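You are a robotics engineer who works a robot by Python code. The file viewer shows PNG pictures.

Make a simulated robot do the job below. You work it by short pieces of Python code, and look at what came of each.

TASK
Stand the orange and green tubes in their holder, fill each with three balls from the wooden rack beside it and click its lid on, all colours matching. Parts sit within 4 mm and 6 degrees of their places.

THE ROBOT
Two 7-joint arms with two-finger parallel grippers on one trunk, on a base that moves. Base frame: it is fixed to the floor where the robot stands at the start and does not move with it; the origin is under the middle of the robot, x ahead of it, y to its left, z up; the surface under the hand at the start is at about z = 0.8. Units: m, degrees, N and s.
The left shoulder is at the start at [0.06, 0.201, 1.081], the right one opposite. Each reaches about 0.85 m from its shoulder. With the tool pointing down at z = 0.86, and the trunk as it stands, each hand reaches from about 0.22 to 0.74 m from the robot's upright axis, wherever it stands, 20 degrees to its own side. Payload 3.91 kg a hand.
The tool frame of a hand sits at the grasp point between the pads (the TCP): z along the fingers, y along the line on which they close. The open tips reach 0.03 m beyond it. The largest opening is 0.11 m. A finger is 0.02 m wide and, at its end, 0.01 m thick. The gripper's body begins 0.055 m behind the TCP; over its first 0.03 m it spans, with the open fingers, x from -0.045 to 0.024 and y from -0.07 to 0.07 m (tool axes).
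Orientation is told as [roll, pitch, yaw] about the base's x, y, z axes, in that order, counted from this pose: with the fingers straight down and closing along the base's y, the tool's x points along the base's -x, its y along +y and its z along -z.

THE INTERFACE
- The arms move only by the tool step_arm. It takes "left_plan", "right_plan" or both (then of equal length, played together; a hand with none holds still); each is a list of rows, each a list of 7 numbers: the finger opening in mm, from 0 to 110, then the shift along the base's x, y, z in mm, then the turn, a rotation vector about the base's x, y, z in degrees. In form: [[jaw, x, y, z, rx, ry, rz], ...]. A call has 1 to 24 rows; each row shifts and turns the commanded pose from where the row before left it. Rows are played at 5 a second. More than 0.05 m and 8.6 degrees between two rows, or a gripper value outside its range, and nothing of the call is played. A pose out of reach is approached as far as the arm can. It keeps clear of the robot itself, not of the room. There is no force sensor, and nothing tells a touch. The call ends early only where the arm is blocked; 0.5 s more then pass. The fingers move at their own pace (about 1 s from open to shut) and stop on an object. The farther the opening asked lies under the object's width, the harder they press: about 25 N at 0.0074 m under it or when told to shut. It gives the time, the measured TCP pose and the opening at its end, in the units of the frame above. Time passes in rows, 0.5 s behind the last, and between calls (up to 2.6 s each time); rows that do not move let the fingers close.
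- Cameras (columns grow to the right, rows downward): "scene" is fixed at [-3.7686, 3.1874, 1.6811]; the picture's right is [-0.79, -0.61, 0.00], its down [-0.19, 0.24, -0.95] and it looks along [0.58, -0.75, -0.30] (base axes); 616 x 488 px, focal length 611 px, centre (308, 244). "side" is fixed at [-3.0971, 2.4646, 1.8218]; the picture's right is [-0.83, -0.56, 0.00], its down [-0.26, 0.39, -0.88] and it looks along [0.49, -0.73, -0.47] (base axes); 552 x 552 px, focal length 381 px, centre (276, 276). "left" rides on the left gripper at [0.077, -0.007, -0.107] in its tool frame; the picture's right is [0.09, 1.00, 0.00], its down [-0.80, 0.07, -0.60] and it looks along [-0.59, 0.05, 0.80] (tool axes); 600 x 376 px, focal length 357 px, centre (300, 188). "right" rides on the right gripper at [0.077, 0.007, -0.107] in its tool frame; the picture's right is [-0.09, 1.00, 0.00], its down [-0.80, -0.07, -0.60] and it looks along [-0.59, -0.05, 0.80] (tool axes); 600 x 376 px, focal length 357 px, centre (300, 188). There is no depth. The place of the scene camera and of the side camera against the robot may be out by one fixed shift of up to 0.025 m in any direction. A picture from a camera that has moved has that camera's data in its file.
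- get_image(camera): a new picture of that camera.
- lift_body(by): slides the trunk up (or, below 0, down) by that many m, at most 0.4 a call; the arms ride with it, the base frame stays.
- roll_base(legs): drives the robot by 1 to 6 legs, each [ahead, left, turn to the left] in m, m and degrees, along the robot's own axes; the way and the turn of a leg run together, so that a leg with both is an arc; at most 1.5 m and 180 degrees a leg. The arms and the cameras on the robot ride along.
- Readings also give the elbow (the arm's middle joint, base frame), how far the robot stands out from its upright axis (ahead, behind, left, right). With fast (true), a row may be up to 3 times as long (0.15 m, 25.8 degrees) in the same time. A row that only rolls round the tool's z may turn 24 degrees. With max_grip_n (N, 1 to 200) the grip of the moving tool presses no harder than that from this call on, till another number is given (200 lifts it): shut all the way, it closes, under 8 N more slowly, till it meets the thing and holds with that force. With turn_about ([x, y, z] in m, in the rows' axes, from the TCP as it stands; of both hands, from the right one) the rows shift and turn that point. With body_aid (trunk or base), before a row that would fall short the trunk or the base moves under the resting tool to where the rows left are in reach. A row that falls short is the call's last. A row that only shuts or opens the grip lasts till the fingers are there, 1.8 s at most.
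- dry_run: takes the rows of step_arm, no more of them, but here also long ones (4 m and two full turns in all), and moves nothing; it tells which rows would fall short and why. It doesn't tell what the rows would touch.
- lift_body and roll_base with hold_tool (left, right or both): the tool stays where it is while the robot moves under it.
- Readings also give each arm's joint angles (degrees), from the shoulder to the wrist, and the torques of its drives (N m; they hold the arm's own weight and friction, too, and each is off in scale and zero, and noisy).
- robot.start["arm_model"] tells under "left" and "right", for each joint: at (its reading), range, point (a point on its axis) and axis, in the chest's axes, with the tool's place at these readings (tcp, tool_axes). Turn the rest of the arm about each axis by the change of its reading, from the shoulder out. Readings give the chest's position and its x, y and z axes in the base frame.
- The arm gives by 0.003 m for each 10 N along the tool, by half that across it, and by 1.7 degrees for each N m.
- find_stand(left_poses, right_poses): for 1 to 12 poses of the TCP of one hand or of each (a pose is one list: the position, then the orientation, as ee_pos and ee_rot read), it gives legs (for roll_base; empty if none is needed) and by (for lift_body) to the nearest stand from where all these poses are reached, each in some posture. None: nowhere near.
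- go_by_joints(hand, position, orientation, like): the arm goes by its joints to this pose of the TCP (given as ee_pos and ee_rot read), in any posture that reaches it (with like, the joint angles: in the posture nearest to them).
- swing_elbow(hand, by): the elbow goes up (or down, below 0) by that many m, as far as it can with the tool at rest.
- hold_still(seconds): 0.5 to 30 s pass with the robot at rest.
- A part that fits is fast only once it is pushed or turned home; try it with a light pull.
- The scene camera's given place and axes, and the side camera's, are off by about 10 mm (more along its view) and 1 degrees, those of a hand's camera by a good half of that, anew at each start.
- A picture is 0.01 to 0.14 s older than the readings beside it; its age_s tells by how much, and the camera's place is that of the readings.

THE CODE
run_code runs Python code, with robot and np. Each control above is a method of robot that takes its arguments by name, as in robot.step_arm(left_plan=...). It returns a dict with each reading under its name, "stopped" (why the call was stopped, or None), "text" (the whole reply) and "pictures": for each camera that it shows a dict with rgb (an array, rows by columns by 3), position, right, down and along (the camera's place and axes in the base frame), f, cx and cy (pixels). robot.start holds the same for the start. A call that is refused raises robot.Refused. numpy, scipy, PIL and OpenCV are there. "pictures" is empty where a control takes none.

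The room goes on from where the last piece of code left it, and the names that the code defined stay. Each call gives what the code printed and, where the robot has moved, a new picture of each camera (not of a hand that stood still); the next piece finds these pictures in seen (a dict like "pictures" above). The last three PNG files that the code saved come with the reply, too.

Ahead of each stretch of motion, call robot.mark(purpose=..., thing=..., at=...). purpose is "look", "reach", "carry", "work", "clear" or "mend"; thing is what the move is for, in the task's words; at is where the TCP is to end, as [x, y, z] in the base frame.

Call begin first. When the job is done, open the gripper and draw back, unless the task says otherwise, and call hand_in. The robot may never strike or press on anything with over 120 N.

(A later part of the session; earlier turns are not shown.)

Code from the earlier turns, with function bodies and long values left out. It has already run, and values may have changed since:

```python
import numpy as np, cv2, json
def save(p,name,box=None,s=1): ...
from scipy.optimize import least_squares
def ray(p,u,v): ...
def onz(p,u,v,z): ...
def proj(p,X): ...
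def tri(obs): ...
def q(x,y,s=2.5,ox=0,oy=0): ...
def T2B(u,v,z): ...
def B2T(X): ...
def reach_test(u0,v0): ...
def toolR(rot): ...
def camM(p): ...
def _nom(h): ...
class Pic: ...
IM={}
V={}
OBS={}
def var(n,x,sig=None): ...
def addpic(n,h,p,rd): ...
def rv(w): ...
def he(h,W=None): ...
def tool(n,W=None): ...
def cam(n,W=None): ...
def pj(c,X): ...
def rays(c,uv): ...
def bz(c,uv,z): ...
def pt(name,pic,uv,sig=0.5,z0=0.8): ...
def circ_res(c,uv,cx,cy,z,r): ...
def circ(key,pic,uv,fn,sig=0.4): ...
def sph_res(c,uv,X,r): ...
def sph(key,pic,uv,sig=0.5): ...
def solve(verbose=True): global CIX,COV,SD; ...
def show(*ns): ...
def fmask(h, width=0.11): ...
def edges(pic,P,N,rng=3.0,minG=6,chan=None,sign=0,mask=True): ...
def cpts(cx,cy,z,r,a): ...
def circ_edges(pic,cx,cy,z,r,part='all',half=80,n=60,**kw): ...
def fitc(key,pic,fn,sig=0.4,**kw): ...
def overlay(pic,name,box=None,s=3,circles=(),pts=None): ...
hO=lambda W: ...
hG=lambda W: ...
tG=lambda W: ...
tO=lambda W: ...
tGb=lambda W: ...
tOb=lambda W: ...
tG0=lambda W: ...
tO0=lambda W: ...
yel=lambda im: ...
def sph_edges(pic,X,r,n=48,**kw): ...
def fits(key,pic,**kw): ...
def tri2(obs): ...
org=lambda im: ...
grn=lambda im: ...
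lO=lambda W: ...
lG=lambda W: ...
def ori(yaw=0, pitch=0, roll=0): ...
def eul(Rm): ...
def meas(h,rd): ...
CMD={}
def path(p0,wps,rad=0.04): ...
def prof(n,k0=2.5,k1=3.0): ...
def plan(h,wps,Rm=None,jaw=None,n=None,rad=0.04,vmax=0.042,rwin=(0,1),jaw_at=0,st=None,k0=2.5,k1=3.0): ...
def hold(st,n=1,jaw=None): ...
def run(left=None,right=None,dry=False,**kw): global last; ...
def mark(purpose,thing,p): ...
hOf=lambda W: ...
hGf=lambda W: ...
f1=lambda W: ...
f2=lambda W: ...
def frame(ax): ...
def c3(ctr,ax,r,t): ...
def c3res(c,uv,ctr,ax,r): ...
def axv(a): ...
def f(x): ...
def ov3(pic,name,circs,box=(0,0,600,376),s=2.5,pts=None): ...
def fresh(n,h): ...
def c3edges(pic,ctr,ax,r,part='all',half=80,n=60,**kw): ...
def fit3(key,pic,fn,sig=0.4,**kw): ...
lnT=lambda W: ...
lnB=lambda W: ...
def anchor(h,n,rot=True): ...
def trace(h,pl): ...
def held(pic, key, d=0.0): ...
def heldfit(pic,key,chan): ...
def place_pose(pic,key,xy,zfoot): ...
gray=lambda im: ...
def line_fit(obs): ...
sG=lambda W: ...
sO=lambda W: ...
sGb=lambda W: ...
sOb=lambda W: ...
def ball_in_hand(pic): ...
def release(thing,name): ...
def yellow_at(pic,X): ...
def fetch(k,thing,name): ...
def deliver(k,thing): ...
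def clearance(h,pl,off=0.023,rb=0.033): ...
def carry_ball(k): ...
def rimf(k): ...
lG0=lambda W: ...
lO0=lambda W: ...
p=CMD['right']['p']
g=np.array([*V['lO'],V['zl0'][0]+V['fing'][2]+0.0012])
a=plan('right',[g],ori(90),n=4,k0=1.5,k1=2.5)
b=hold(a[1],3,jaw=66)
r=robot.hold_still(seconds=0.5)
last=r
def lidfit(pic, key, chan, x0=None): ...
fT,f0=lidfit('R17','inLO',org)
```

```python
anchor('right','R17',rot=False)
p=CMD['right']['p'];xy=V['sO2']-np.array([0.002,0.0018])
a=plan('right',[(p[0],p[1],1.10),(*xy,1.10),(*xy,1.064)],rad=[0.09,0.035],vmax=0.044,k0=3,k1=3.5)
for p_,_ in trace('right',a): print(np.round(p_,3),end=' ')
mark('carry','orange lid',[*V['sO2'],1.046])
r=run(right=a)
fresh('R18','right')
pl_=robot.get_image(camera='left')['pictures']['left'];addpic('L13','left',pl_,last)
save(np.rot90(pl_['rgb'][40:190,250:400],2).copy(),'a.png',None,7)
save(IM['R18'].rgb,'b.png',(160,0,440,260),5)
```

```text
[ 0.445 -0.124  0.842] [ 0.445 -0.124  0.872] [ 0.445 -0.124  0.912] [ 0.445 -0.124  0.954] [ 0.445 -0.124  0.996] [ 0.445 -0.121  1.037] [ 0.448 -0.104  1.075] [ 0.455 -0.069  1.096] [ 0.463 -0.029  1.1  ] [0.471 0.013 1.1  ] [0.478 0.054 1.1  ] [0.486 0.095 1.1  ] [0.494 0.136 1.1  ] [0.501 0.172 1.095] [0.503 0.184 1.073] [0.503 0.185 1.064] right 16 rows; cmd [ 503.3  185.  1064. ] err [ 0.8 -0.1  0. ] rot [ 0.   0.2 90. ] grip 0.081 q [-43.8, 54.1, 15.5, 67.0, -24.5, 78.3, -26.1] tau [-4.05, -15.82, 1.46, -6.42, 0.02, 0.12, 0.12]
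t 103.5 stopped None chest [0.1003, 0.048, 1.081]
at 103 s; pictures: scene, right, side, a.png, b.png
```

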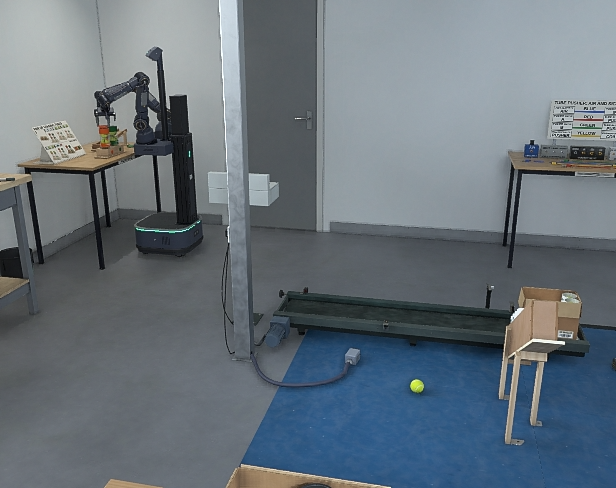

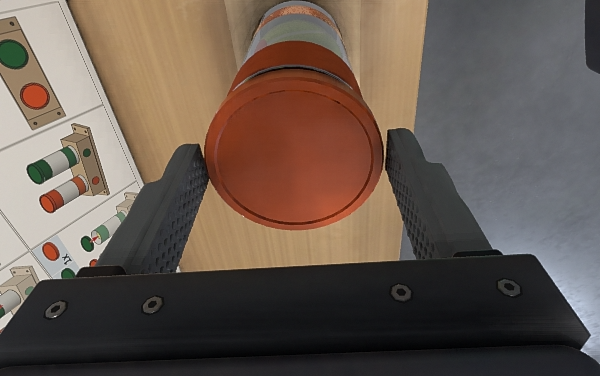

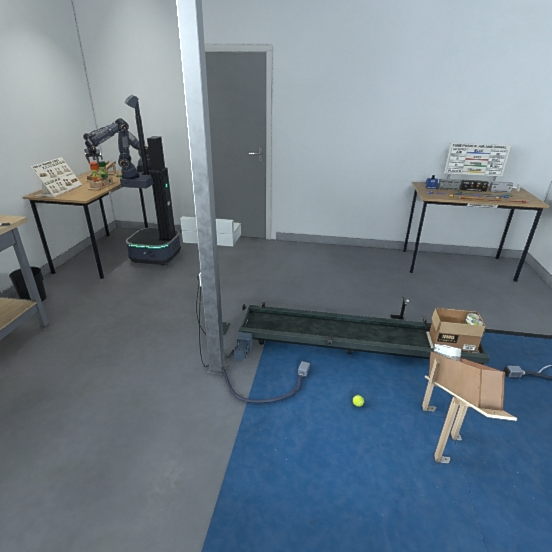

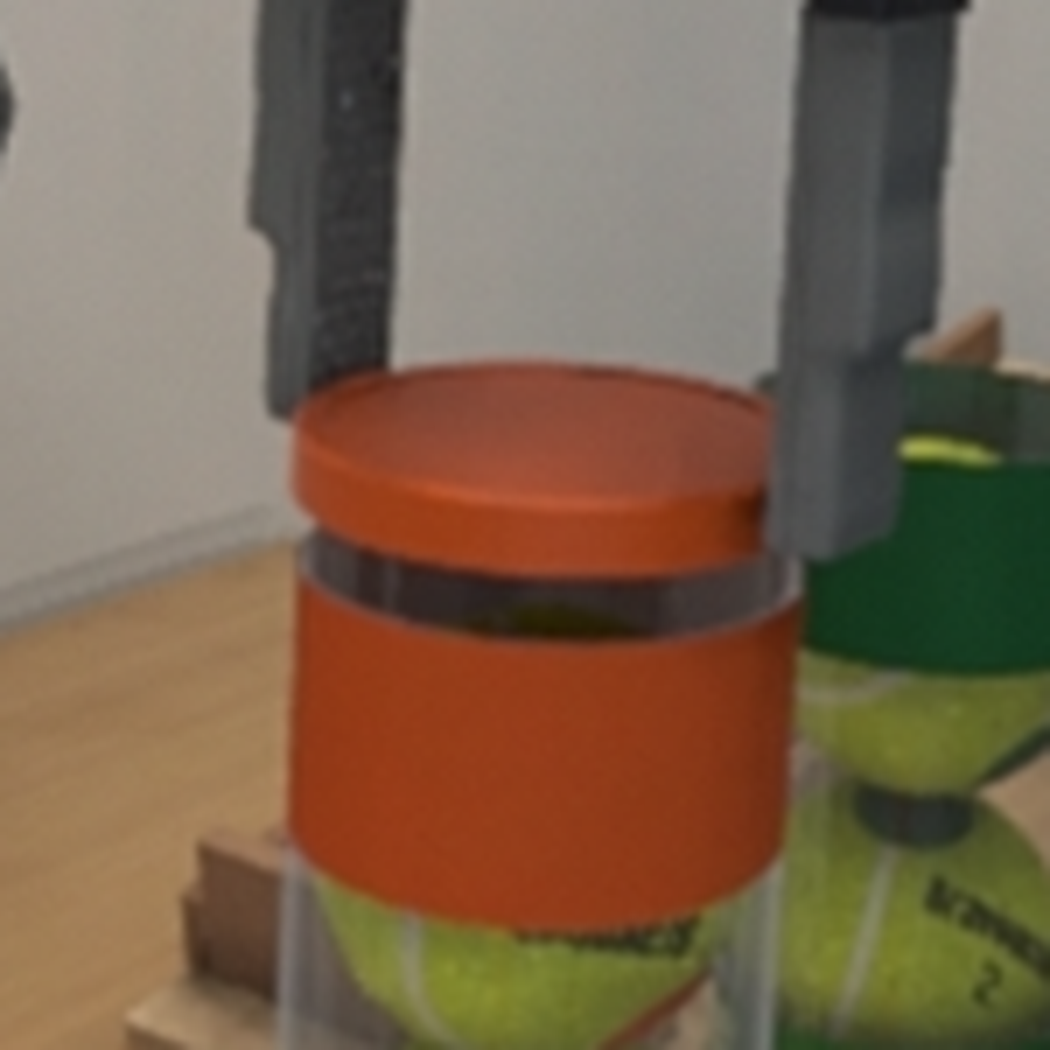

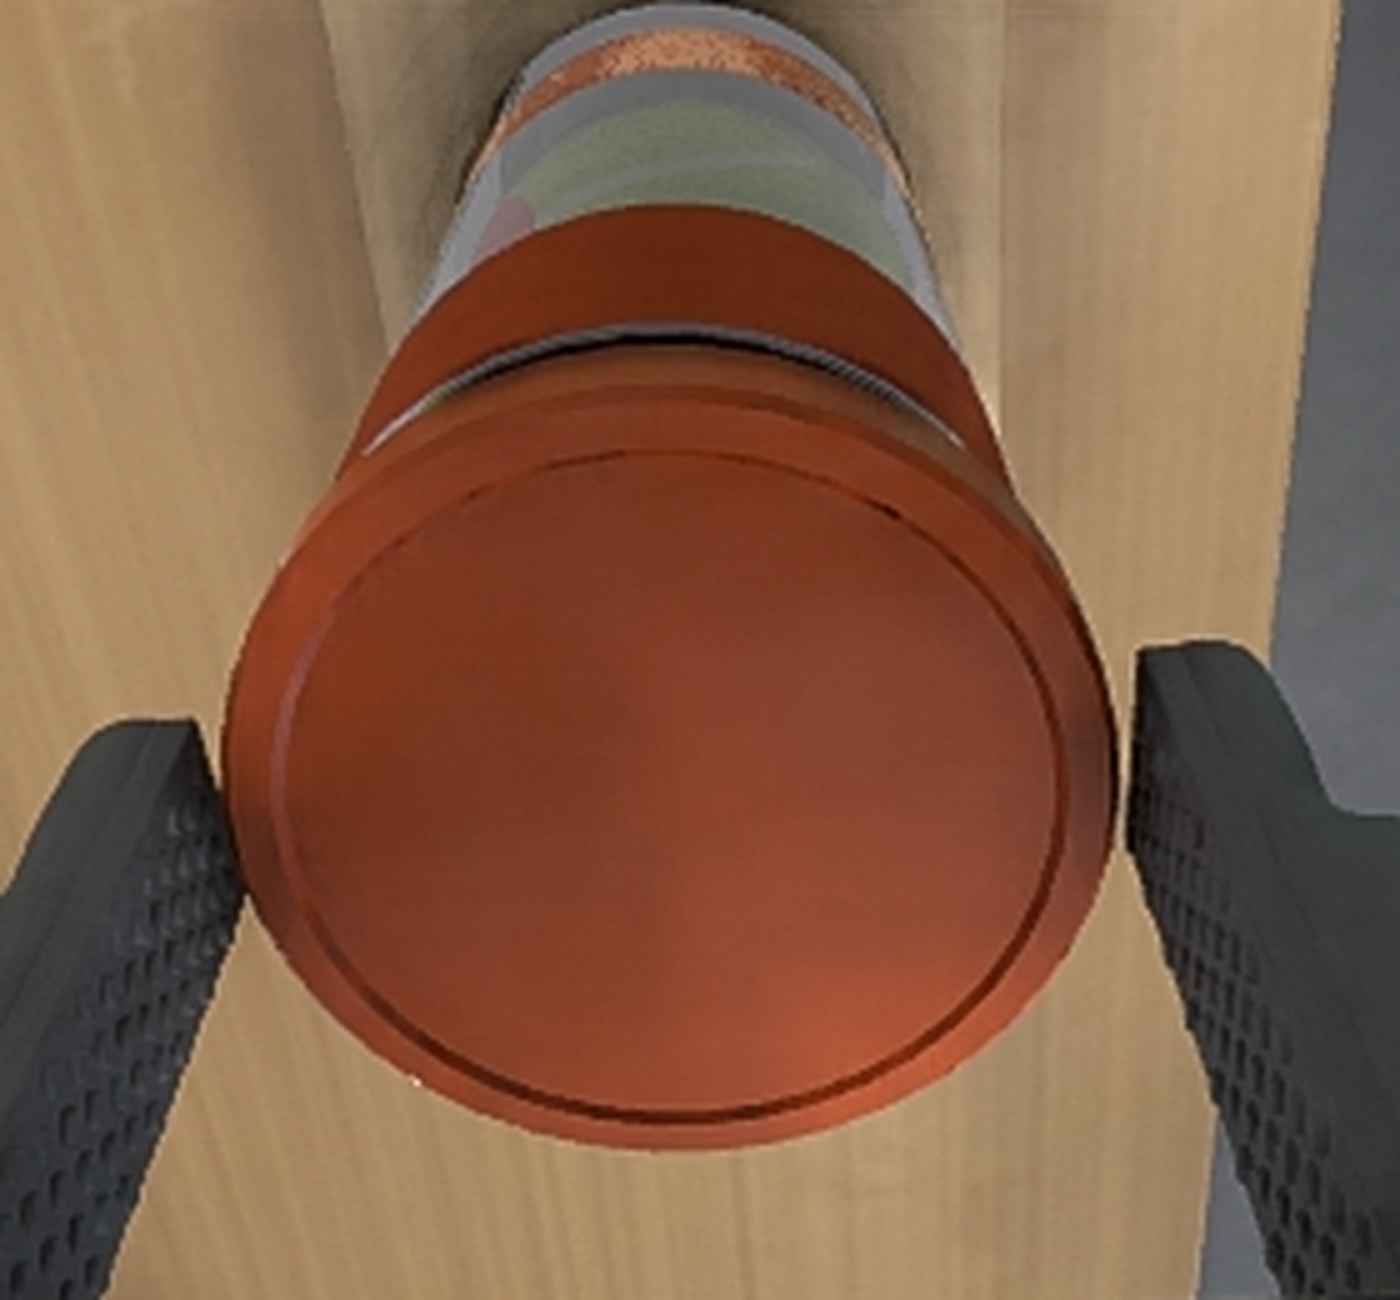

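```python
def lidpose(key):
    fT=lambda W:(W[key][:3],axv(W[key][3:]),W['lid'][1])
    f0=lambda W:(W[key][:3]-axv(W[key][3:])*(W['lid'][0]-W['zl0'][0]),axv(W[key][3:]),W['lid'][1])
    return fT,f0
def lid_vs_tube(key,tk,pR,pL,chan,x0):
    var(key,x0,[.01,.01,.01,.05,.05]);fT,f0=lidpose(key);sT,sB=rimf(tk)
    for g_ in(4,2.5,1.5):
        n=[fit3(key+'T',pR,fT,part='far',half=85,chan=chan,sign=-1,rng=g_,minG=3,mask=False),fit3(key+'0',pR,f0,part='near',half=30,chan=gray,sign=-1,rng=min(g_,2),minG=3,mask=False),
           fitc(tk,pR,sT,part='near',half=40,chan=chan,sign=1,rng=g_,minG=3),fitc(tk+'b',pR,sB,part='near',half=60,chan=chan,sign=-1,rng=g_,minG=3),
           fit3(key+'T',pL,fT,part='far',half=45,chan=chan,sign=-1,rng=g_,minG=3),fit3(key+'0',pL,f0,part='near',half=55,chan=chan,sign=-1,rng=g_,minG=3),
           fitc(tk,pL,sT,part='near',half=70,chan=chan,sign=1,rng=g_,minG=3),fitc(tk+'b',pL,sB,part='near',half=75,chan=chan,sign=-1,rng=g_,minG=3)]
        solve(False)
    print(n,[(k,round(float(np.sqrt(np.mean(f(V)**2))),1)) for k,f in OBS.items() if k[-1] in(pR,pL)])
    i1=CIX[key][:2];i2=CIX[tk];J=np.zeros((2,len(COV)));J[[0,1],i1]=1;J[[0,1],i2]=-1
    print('lid top',V[key][:3],'tilt deg',np.degrees(V[key][3:]),'+-',np.degrees(SD[key][3:]),'bottom',f0(V)[0],'tube',V[tk],V['zs'],'offset mm',(f0(V)[0][:2]-V[tk])*1000,'+-',np.sqrt(np.diag(J@COV@J.T))*1000)
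    return fT,f0,sT,sB
Rm,t=tool('R18')
fT,f0,sT,sB=lid_vs_tube('LO','sO2','R18','L13',org,[*(t+Rm@V['inLO'][:3]),0,0])
Rm,t=tool('R18');print(t,Rm.T@(V['LO'][:3]-t))
overlay('L13','a.png',(265,60,385,150),11,[sT(V),sB(V),(*fT(V)[0],fT(V)[2]),(*f0(V)[0],fT(V)[2])]);overlay('R18','b.png',(180,20,420,250),5,[sT(V),sB(V)])
```

```text
[30, 22, 30, 30, 30, 28, 30, 29] [(('LOT', 'R18'), 0.5), (('LO0', 'R18'), 0.7), (('sO2', 'R18'), 0.2), (('sO2b', 'R18'), 0.2), (('LOT', 'L13'), 0.1), (('LO0', 'L13'), 0.3), (('sO2', 'L13'), 0.3), (('sO2b', 'L13'), 0.5)]
lid top [0.5043 0.1873 1.0411] tilt deg [-0.4246  1.0911] +- [0.2832 0.2528] bottom [0.5043 0.1872 1.0325] tube [0.5047 0.1868] [1.0215] offset mm [-0.3901  0.3911] +- [0.1633 0.1306]
[0.5042 0.1853 1.065 ] [-0.0021 -0.      0.0238]
at 103 s; pictures: a.png, b.png
```

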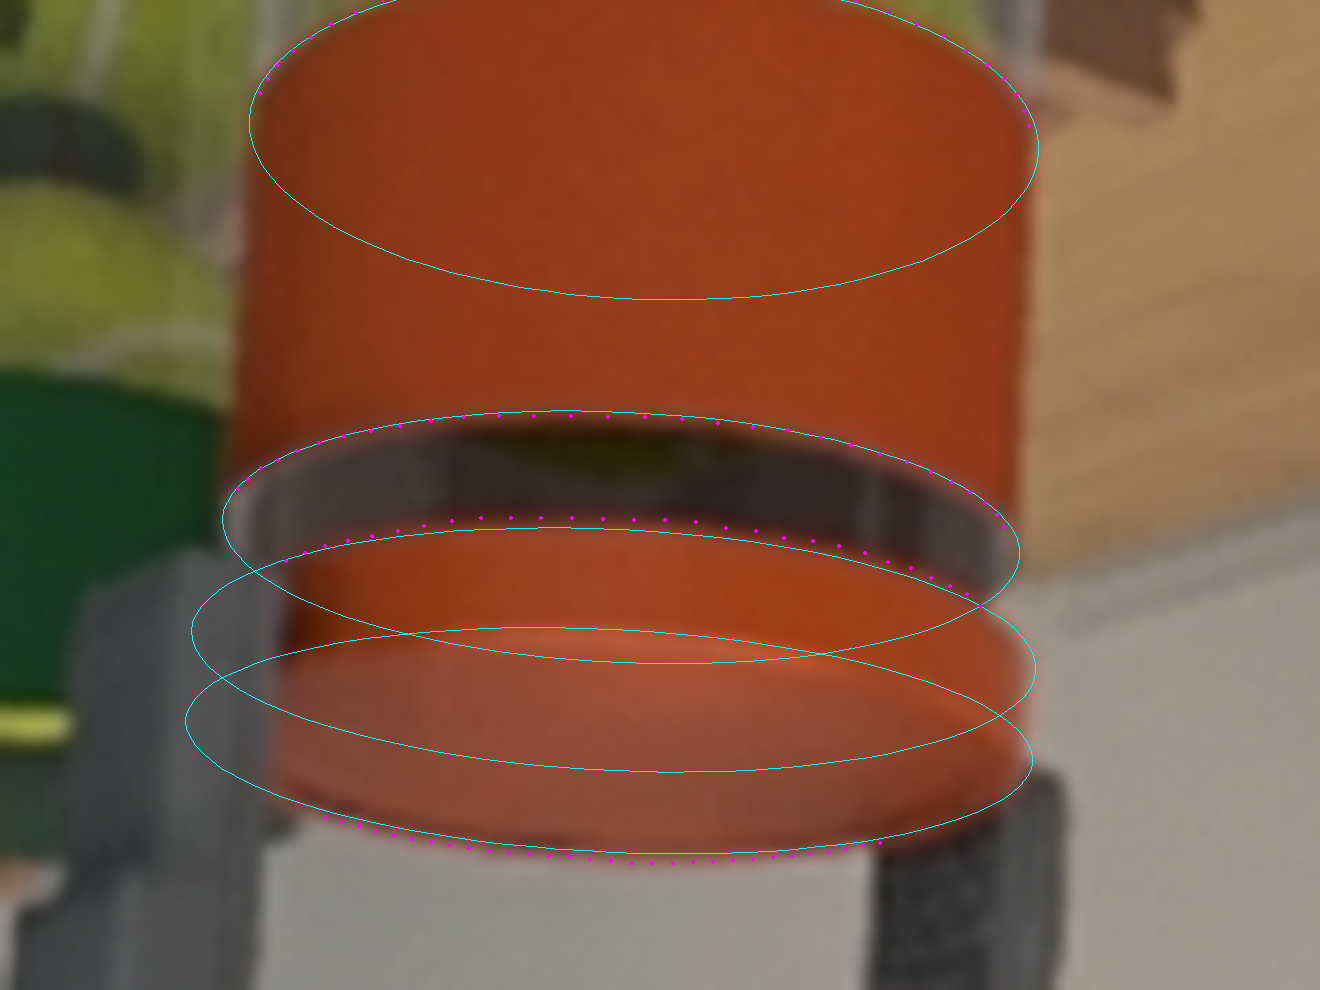

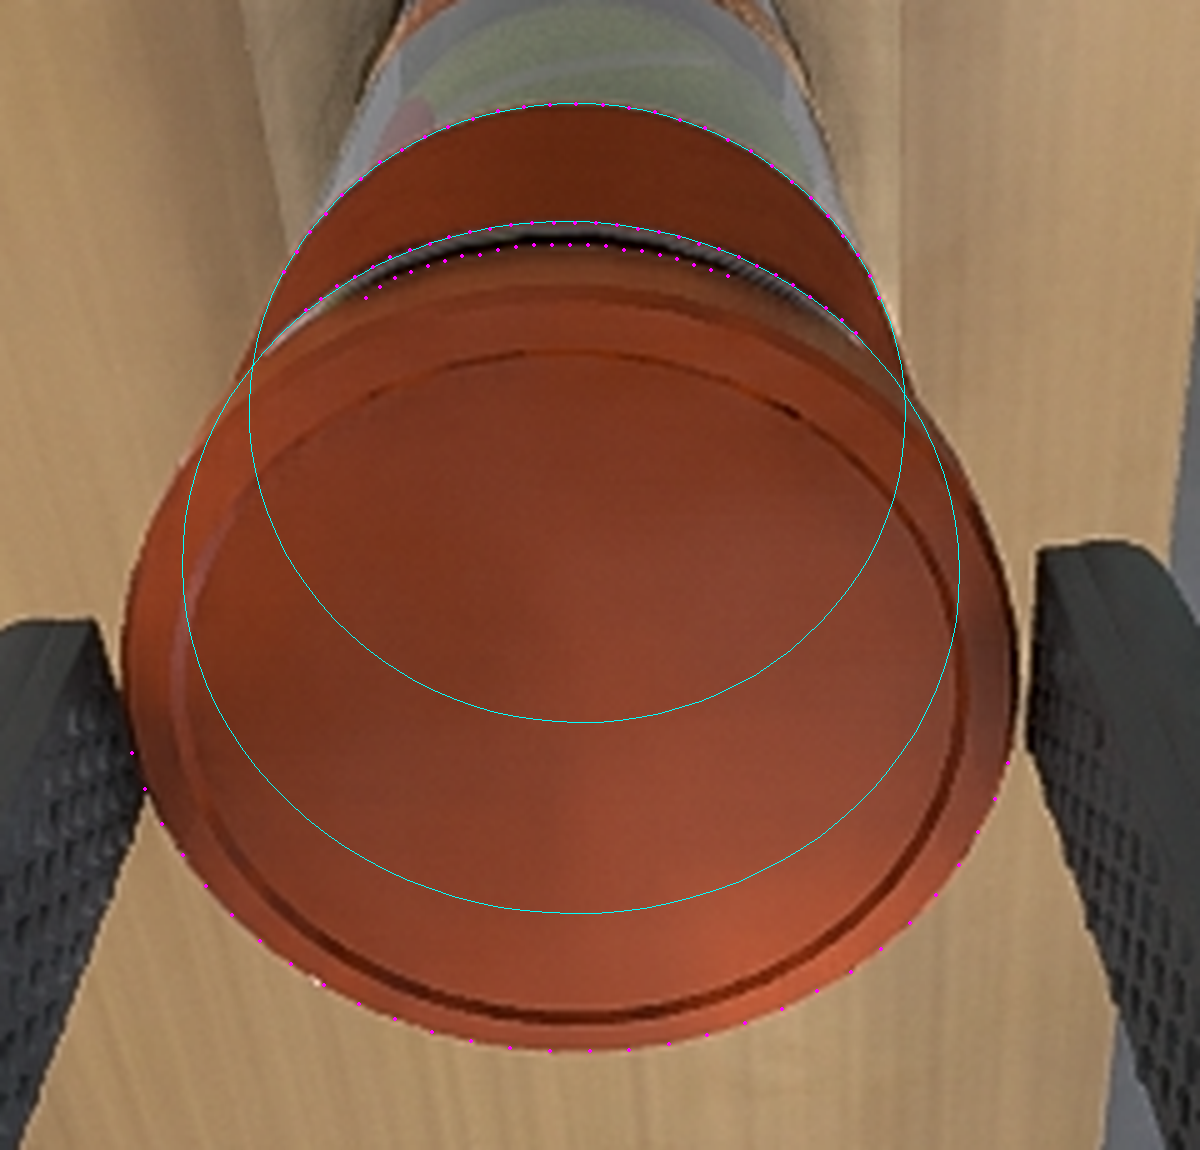

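```python
anchor('right','R18',rot=False)
p=CMD['right']['p']+[0.0004,-0.0004,0]
a=plan('right',[(p[0],p[1],1.0475)],n=3,k0=1,k1=1.5);b=plan('right',[(p[0],p[1],1.040)],st=a[1],n=3,k0=.5,k1=.5)
mark('work','orange lid',[p[0],p[1],1.046])
r=run(right=(a[0]+b[0],b[1]))
def look(nR,nL,box=(250,40,400,190)):
    fresh(nR,'right')
    pl_=robot.get_image(camera='left')['pictures']['left'];addpic(nL,'left',pl_,last)
    save(np.rot90(pl_['rgb'][box[1]:box[3],box[0]:box[2]],2).copy(),'a.png',None,7)
    save(IM[nR].rgb,'b.png',(160,0,440,260),4)
look('R19','L14')
```

```text
right 6 rows; cmd [ 504.6  184.9 1040. ] err [0.2 2.1 5.8] rot [-0.1 -0.1 90.1] grip 0.081 q [-43.2, 55.0, 15.2, 68.9, -24.9, 75.4, -25.8] tau [-3.59, -8.83, -0.4, -2.78, -0.12, 0.05, 0.2]
t 104.9 stopped None chest [0.099, 0.0462, 1.0813]
at 105 s; pictures: scene, right, side, a.png, b.png
```

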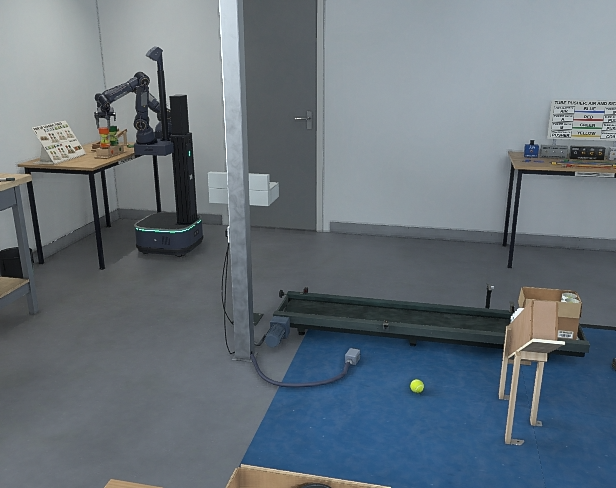

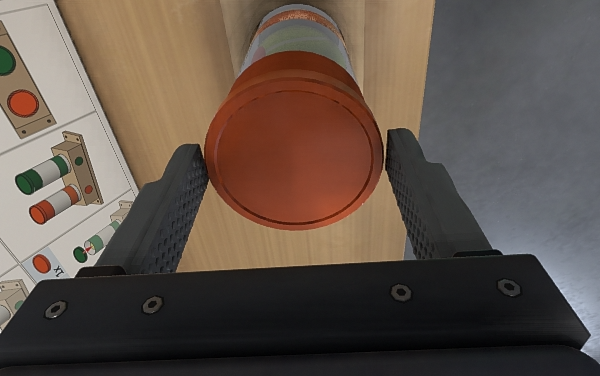

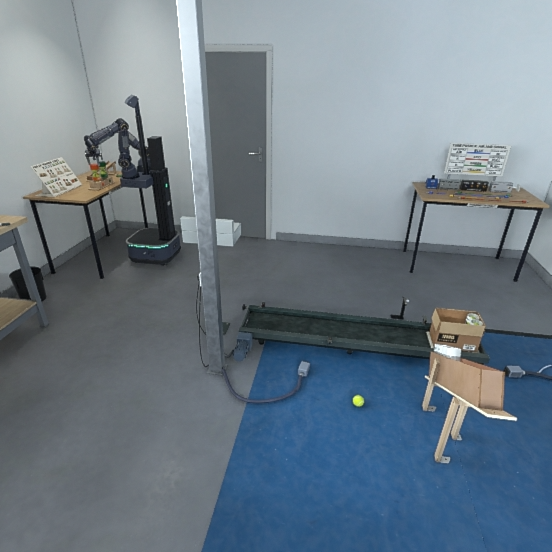

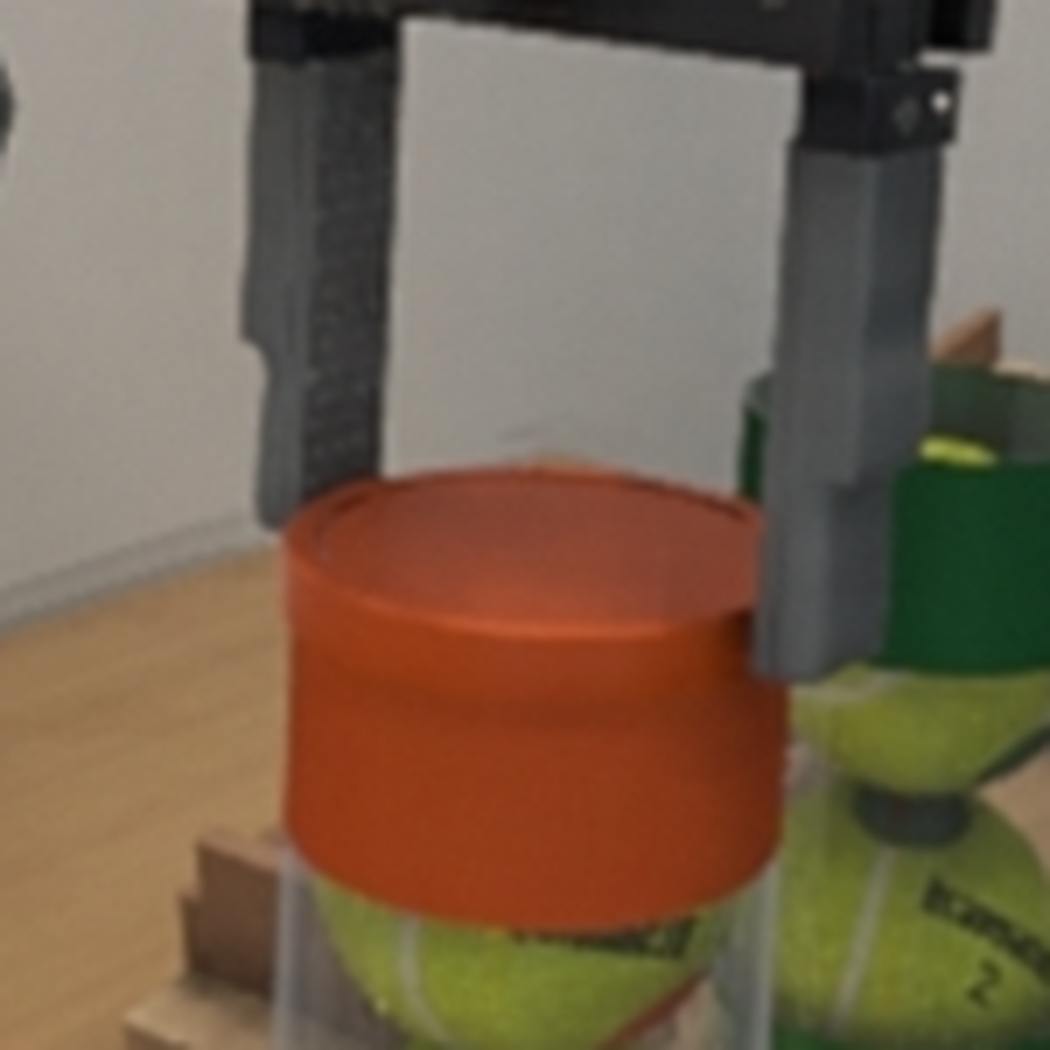

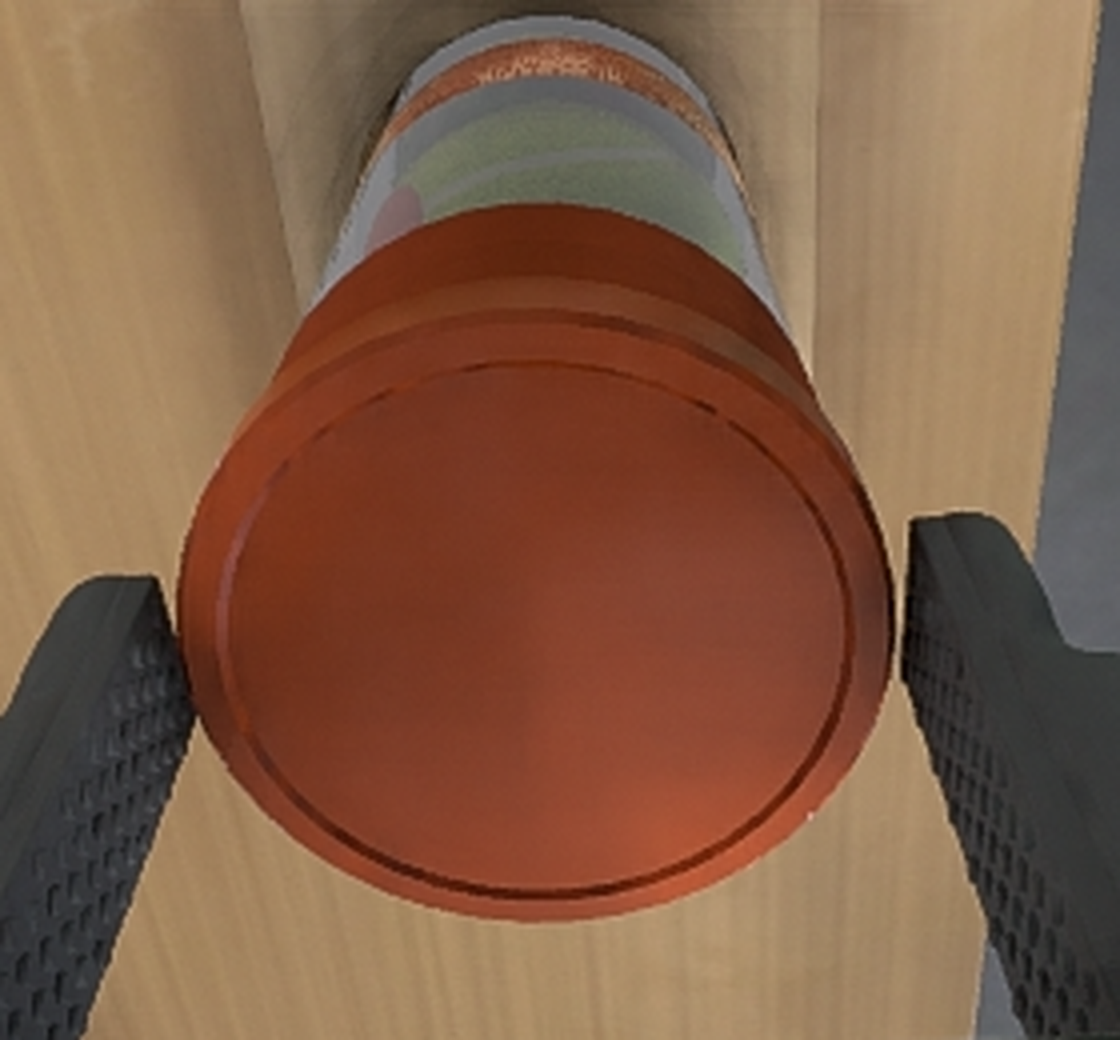

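```python
p=CMD['right']['p']
a=plan('right',[(p[0],p[1],1.036)],n=2,k0=.5,k1=.5);h_=hold(a[1],1)
r=run(right=(a[0]+h_[0],h_[1]))
r=run(right=plan('right',[(p[0],p[1],1.0525)],n=4,k0=1,k1=1.5))
look('R20','L15')
def band_z(pic,tk,chan):
    out=[]
    z=V['zs'][0]-V['tube'][0]+V['zb'][0]
    for g_ in(11,3):
        e=circ_edges(pic,*V[tk],z,V['tube'][1],part='near',half=40,chan=chan,sign=-1,rng=g_)
        z=least_squares(lambda x:circ_res(cam(pic),e,*V[tk],x[0],V['tube'][1]),[z],loss='soft_l1').x[0]
    return z
print([round(band_z(n,'sO2',org),4) for n in('L13','L14','L15')])
```

```text
right 3 rows; cmd [ 504.6  184.9 1036. ] err [-0.7  1.4  7.8] rot [-0.4 -0.2 90. ] grip 0.0811 q [-43.3, 55.1, 15.1, 69.2, -25.1, 74.9, -25.5] tau [-3.42, -7.16, -0.41, -2.38, 0.04, 0.0, 0.07]
t 105.6 stopped None chest [0.099, 0.0461, 1.0812]
right 4 rows; cmd [ 504.6  184.9 1052.5] err [-0.7 -0.5 -1. ] rot [-0.2  0.  90. ] grip 0.0807 q [-43.5, 54.7, 15.2, 68.3, -24.8, 76.4, -25.9] tau [-4.97, -15.8, 2.11, -7.3, 0.19, 0.29, 0.06]
t 106.8 stopped None chest [0.1007, 0.0475, 1.0809]
[np.float64(0.9822), np.float64(0.9828), np.float64(0.9902)]
at 107 s; pictures: scene, right, side, a.png, b.png
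```

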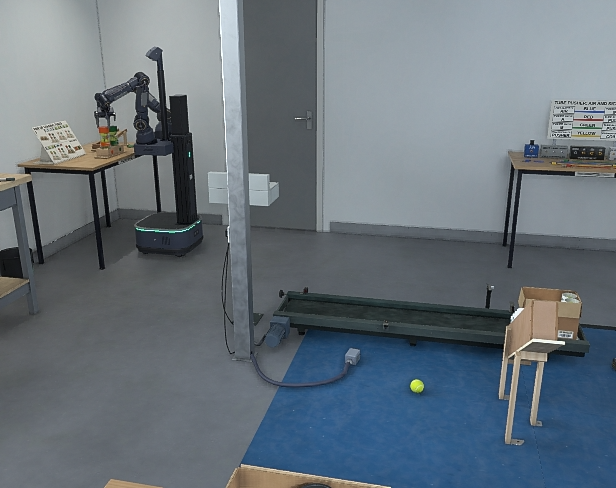

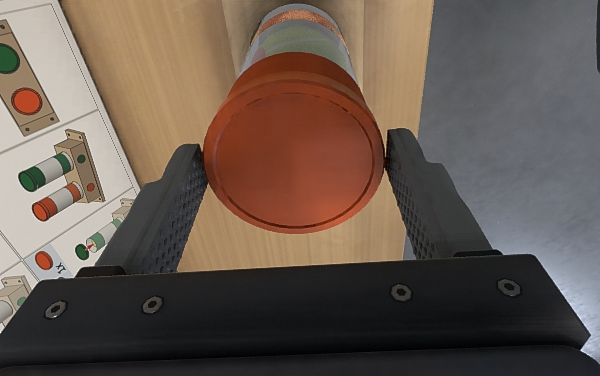

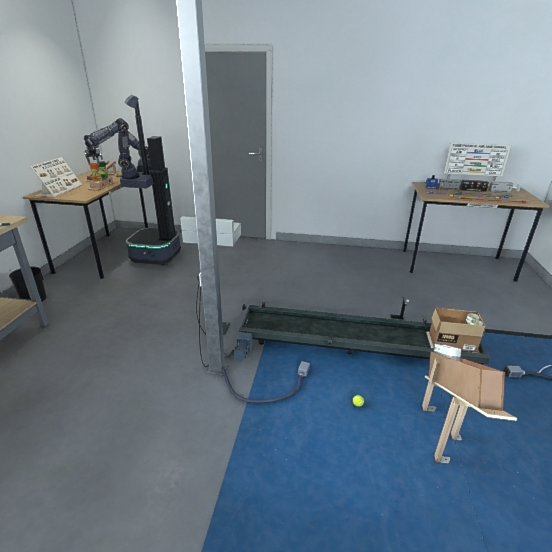

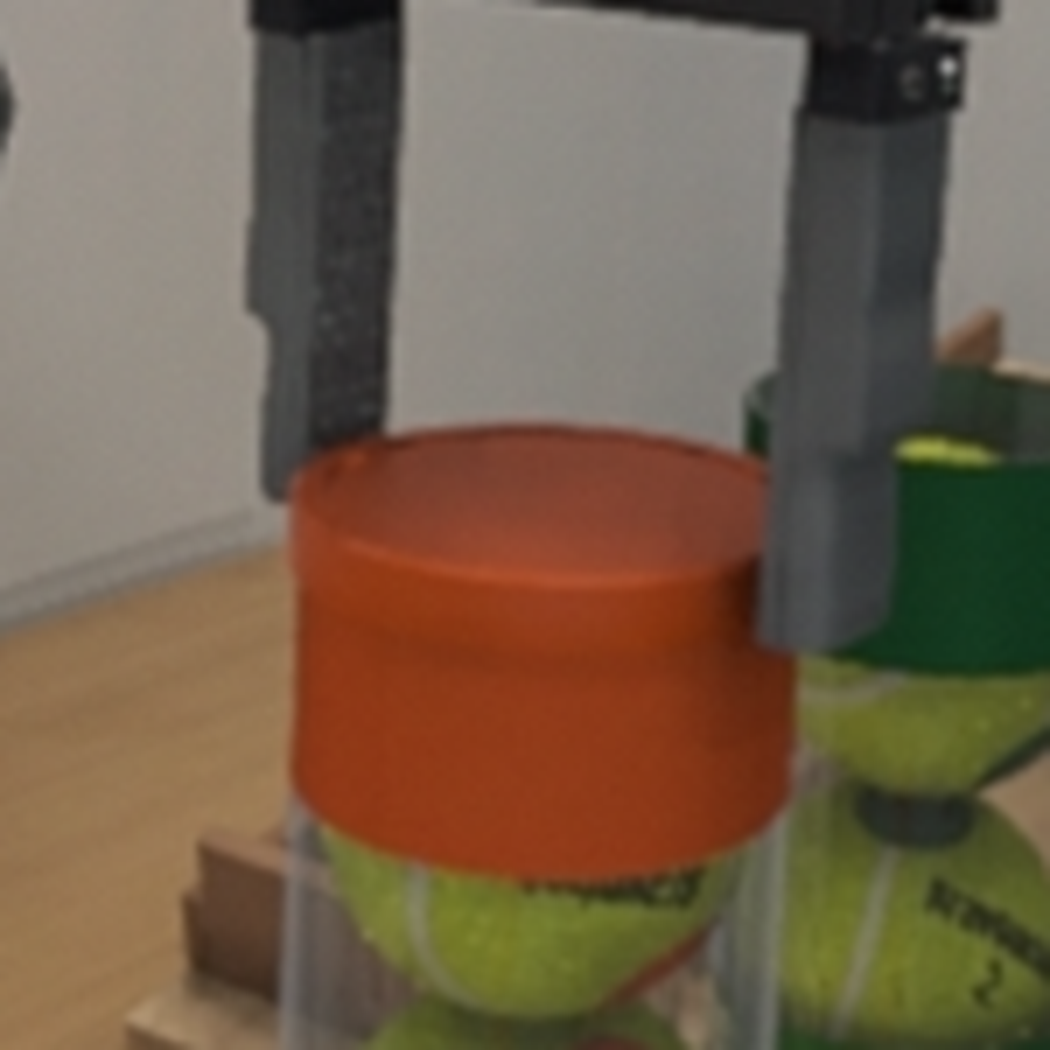

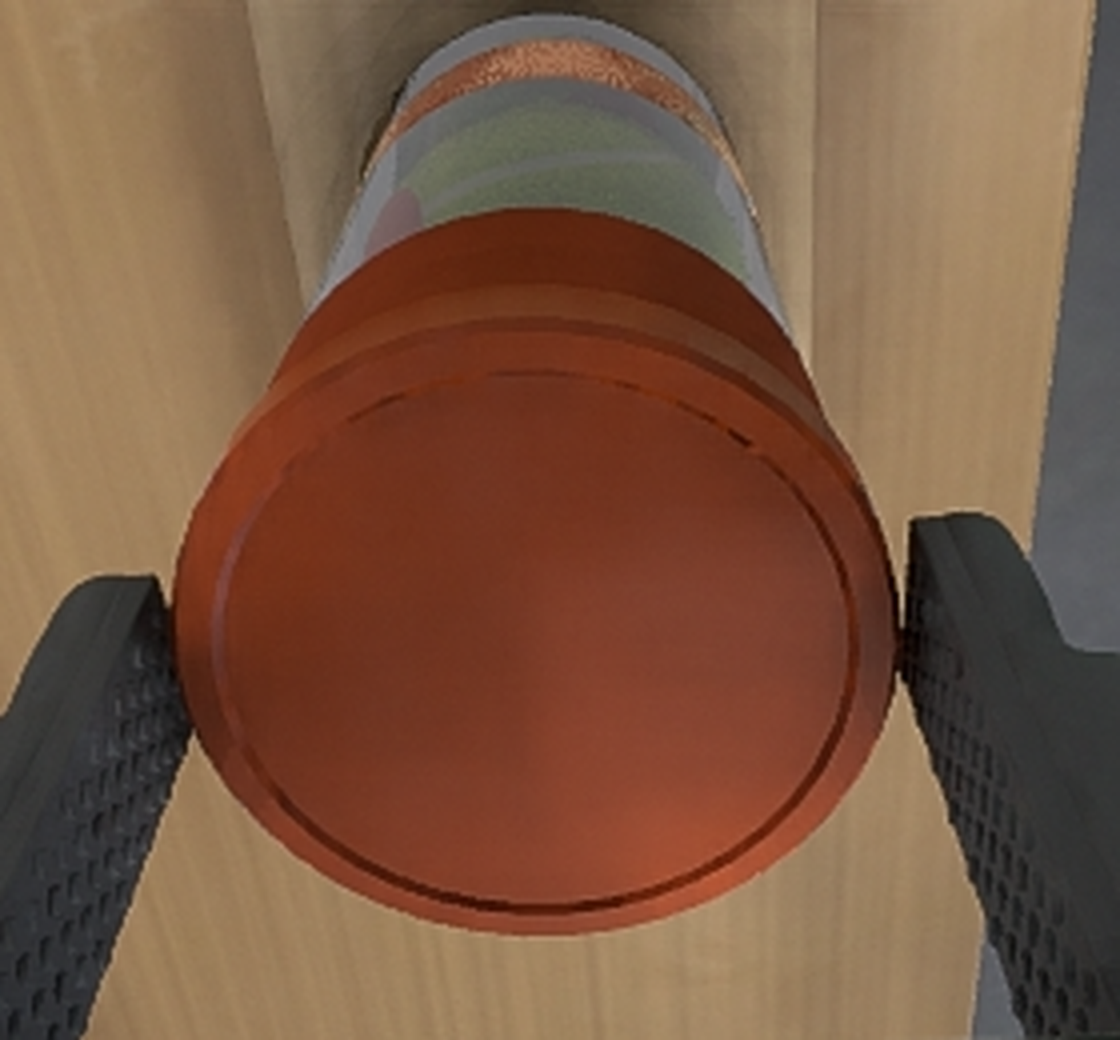

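```python
p=CMD['right']['p']
r=run(right=plan('right',[(p[0],p[1],1.0425)],n=3,k0=1,k1=1.5))
mark('clear','orange lid',[p[0],p[1],1.085])
r=run(right=hold(CMD['right'],1,jaw=102));assert r['right_grip_width']>0.095
addpic('L16','left',robot.get_image(camera='left')['pictures']['left'],last);print('band z',band_z('L16','sO2',org))
a=plan('right',[(p[0],p[1],1.095),(V['lG'][0]-0.005,V['lG'][1],1.075),(*V['lG'],0.868)],ori(90),rad=[0.035,0.14],vmax=0.046,k0=2,k1=3.5)
for p_,_ in trace('right',a): print(np.round(p_,3),end=' ')
mark('reach','green lid',[*V['lG'],0.831])
r=run(right=a)
fresh('R21','right')
for g_ in(7,3,2):
    print(fitc('lG','R21',lG,part='far',half=88,chan=grn,sign=-1,rng=g_,minG=4),fitc('lG0','R21',lG0,part='near',half=60,chan=grn,sign=-1,rng=g_,minG=2));solve()
show('lG','lid','zl0','dR21','heright');print(tool('R21')[1],eul(tool('R21')[0]))
overlay('R21','a.png',(180,0,420,240),5,[lG(V),lG0(V)])
```

```text
right 3 rows; cmd [ 504.6  184.9 1042.5] err [-1.   0.4 -0.5] rot [-0.3 -0.1 90. ] grip 0.0807 q [-43.4, 55.2, 15.0, 68.9, -25.0, 75.3, -25.6] tau [-4.76, -13.18, 1.23, -5.79, 0.44, 0.11, -0.02]
t 107.9 stopped None chest [0.1006, 0.0471, 1.081]
right 1 rows; cmd [ 504.6  184.9 1042.5] err [-1.6  1.6 -0.2] rot [-0.2  0.  90. ] grip 0.1023 q [-43.4, 55.3, 15.0, 69.2, -25.0, 75.1, -25.5] tau [-3.88, -15.65, 1.88, -6.46, 0.07, 0.28, 0.07]
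t 108.6 stopped None chest [0.1006, 0.0474, 1.0808]
band z 0.9831741695900396
[0.505 0.185 1.059] [0.506 0.166 1.092] [0.509 0.122 1.092] [0.512 0.079 1.09 ] [0.515 0.035 1.089] [ 0.519 -0.009  1.087] [ 0.522 -0.053  1.085] [ 0.525 -0.097  1.083] [ 0.528 -0.14   1.081] [ 0.531 -0.184  1.075] [ 0.534 -0.224  1.058] [ 0.537 -0.255  1.028] [ 0.539 -0.273  0.988] [ 0.541 -0.279  0.945] [ 0.542 -0.279  0.905] [ 0.543 -0.279  0.878] [ 0.543 -0.279  0.868] right 17 rows; cmd [ 542.8 -279.4  868. ] err [-0.6  2.2 -1.1] rot [-0.2  0.  90. ] grip 0.1023 q [9.5, 36.0, -2.6, 109.0, -32.6, 35.2, -74.5] tau [-4.6, -11.98, 0.54, -4.23, -0.02, 0.23, 0.11]
t 113.2 stopped None chest [0.1017, 0.0458, 1.0821]
30 29
large residuals [(('tG', 'L0'), 1.3), (('b2', 'R0'), 1.7), (('hGf', 'R1'), 1.7), (('inO0', 'L9'), 11.3), (('hO', 'L9'), 1.3), (('lG0', 'R21'), 2.1)]
30 28
large residuals [(('tG', 'L0'), 1.3), (('b2', 'R0'), 1.7), (('hGf', 'R1'), 1.7), (('inO0', 'L9'), 11.3), (('hO', 'L9'), 1.3), (('lG0', 'R21'), 2.1)]
30 19
large residuals [(('b2', 'R0'), 1.7), (('hGf', 'R1'), 1.7), (('inO0', 'L9'), 11.3), (('hO', 'L9'), 1.3), (('lG0', 'R21'), 1.6)]
lG [ 543.3 -277.1] +- [0.3 0.3]
lid [808.3  39. ] +- [0.6 0.1]
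zl0 [800.2] +- [0.6]
dR21 [ 0.5 -1.4  2.  -0.6 -0.2 -0. ] +- [0.3 0.3 0.4 1.8 1.8 1.8]
heright [ 2.   2.7 -1.6  4.1  7.1 -4.5] +- [0.3 0.2 0.5 1.  1.1 1.1]
[ 0.5427 -0.2796  0.8685] [-0.1796  0.103  89.984 ]
at 113 s; pictures: scene, right, side, a.png
```

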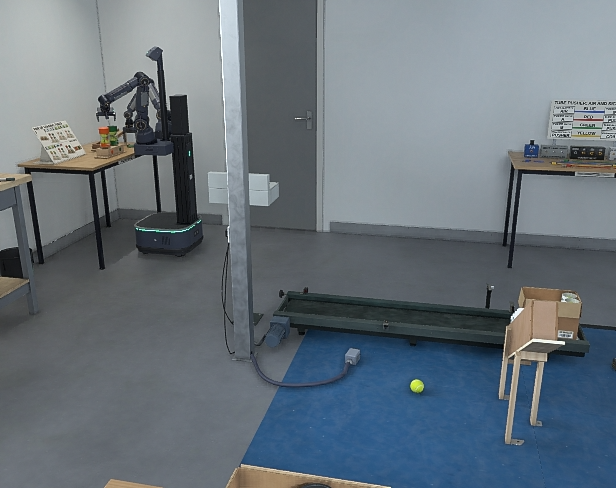

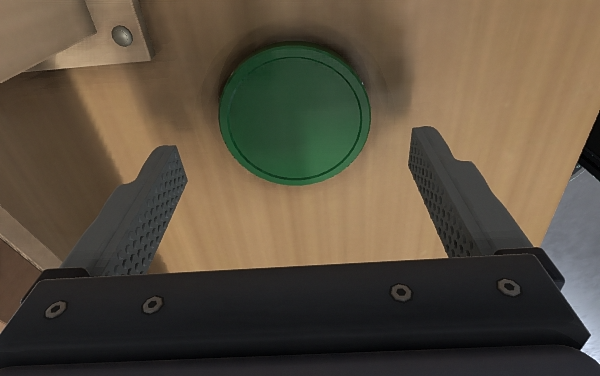

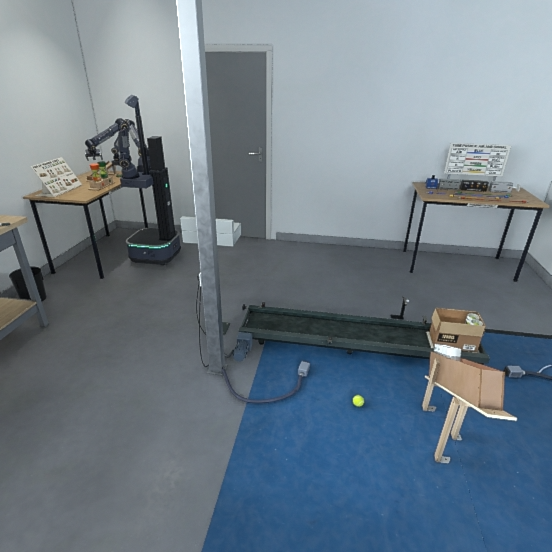

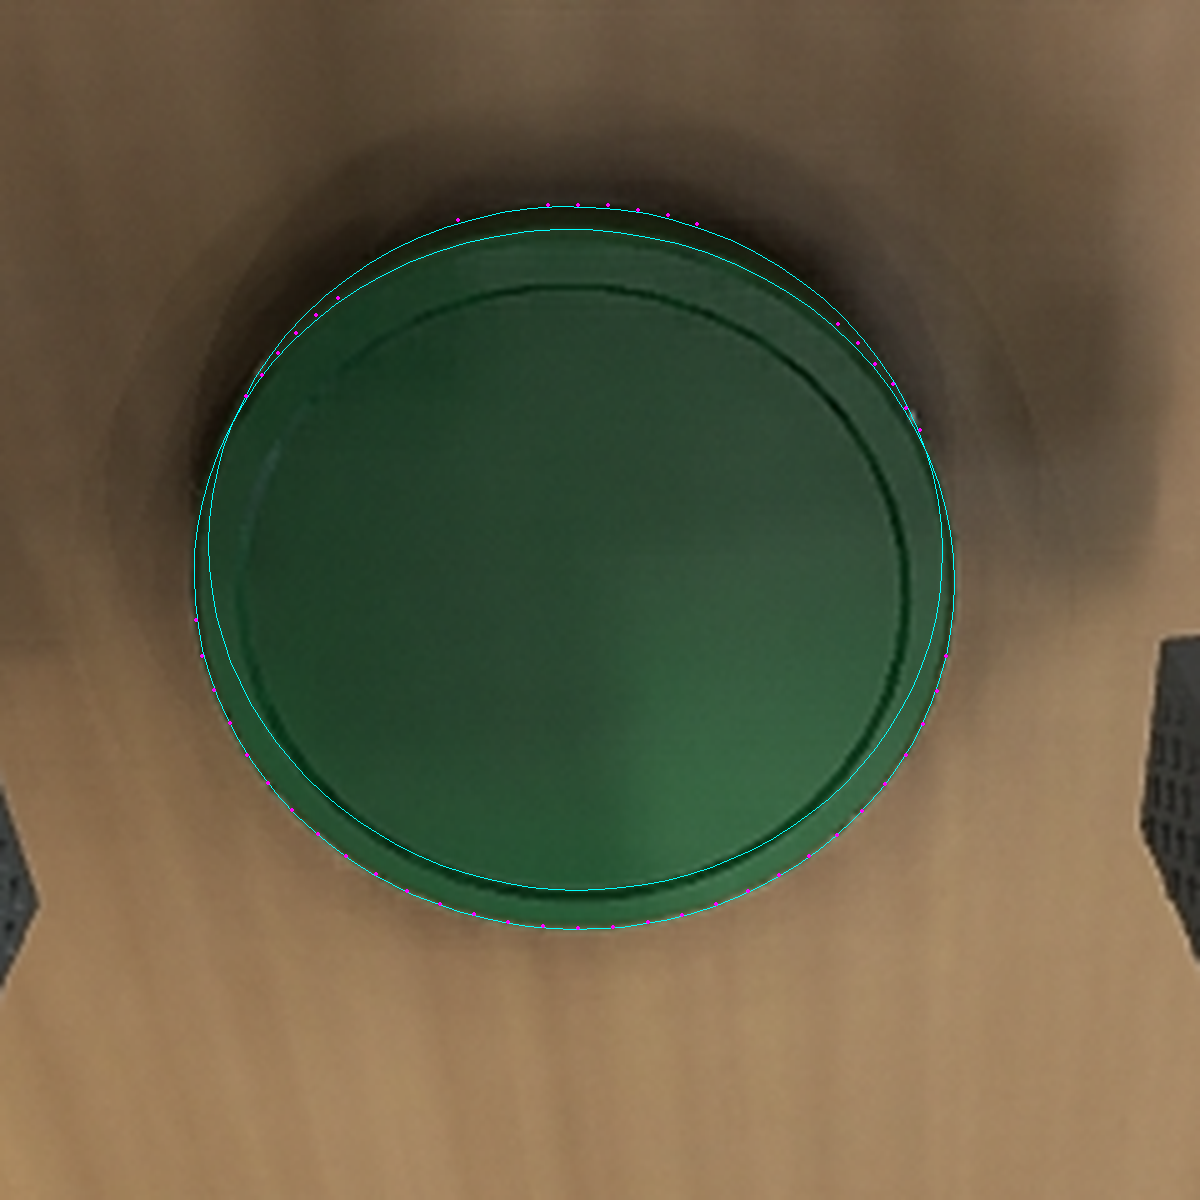

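```python
for k in [('inO0','L9'),('inOT','L9'),('inOB','L9'),('lG0','R21')]: OBS.pop(k,None)
solve()
print(fitc('lG','R21',lG,part='far',half=88,chan=grn,sign=-1,rng=2,minG=4));solve()
show('lG','lid','zl0','dR21','heright','heleft','fing','sO2','sG2','hO','hG','zs');print(tool('R21')[1],eul(tool('R21')[0]))
for n,k in(('R15','lO'),('R21','lG')):
    Rm,t=tool(n);print(Rm.T@(np.array([*V[k],V['lid'][0]])-t))
print(V['inLO'],V['LO'])
```

```text
large residuals [(('b2', 'R0'), 1.7), (('hGf', 'R1'), 1.7)]
30
large residuals [(('b2', 'R0'), 1.7), (('hGf', 'R1'), 1.7)]
lG [ 542.8 -278.8] +- [0.3 0.3]
lid [808.5  38.8] +- [0.6 0.1]
zl0 [799.6] +- [0.6]
dR21 [ 0.4  0.5  0.4  0.4 -0.2  0. ] +- [0.3 0.4 0.4 1.8 1.8 1.8]
heright [ 5.6  3.3 -1.7  5.3  2.8 -2.2] +- [0.3 0.2 0.5 1.  1.1 1.1]
heleft [ 8.4  4.  -9.2  5.1 -1.3  0.5] +- [0.3 0.2 0.5 0.8 1.1 1. ]
fing [ 9.5 55.5 29.5] +- [0.1 0.2 0.6]
sO2 [504.7 186.3] +- [0.4 0.4]
sG2 [505.2  62.1] +- [0.6 0.7]
hO [505.6 185.3] +- [0.3 0.3]
hG [505.9  61.3] +- [0.3 0.3]
zs [1021.] +- [0.5]
[ 0.5425 -0.2777  0.8669] [-0.18    0.0485 89.9854]
[-0.0004  0.0031  0.0586]
[ 0.0011 -0.0001  0.0584]
[-0.0012  0.0001  0.0235 -0.0101 -0.0029] [ 0.5042  0.1865  1.0406 -0.0066  0.0127]
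at 113 s; pictures: none, as the robot has not moved
```

```python
anchor('right','R21')
g=np.array([*V['lG'],CMD['right']['p'][2]-0.0364])
a=plan('right',[g],ori(90),n=4,k0=1.5,k1=2.5);b=hold(a[1],3,jaw=66)
r=run(right=(a[0]+b[0],b[1]));fresh('R22','right')
ff=lidfit('R22','inLG',grn);show('inLG');print(ff[0](V),tool('R22')[1])
overlay('R22','a.png',(160,40,440,280),4)
```

```text
right 7 rows; cmd [ 542.8 -278.8  830.5] err [-0.  -1.8  0.3] rot [ 0.   0.1 89.9] grip 0.081 q [10.2, 41.4, -4.5, 108.2, -34.6, 30.2, -73.1] tau [-4.68, -12.17, 0.71, -4.19, -0.01, 0.18, 0.09]
t 115.5 stopped None chest [0.1017, 0.0458, 1.0821]
(30, 24)
inLG [ -1.3  -0.   22.6 -11.2   2.8] +- [0.3 0.2 0.6 7.8 7.3]
(array([ 0.5429, -0.2793,  0.8082]), array([ 0.0028, -0.009 ,  1.    ]), np.float64(0.03878173119618275)) [ 0.5429 -0.2805  0.8308]
at 116 s; pictures: scene, right, side, a.png
```

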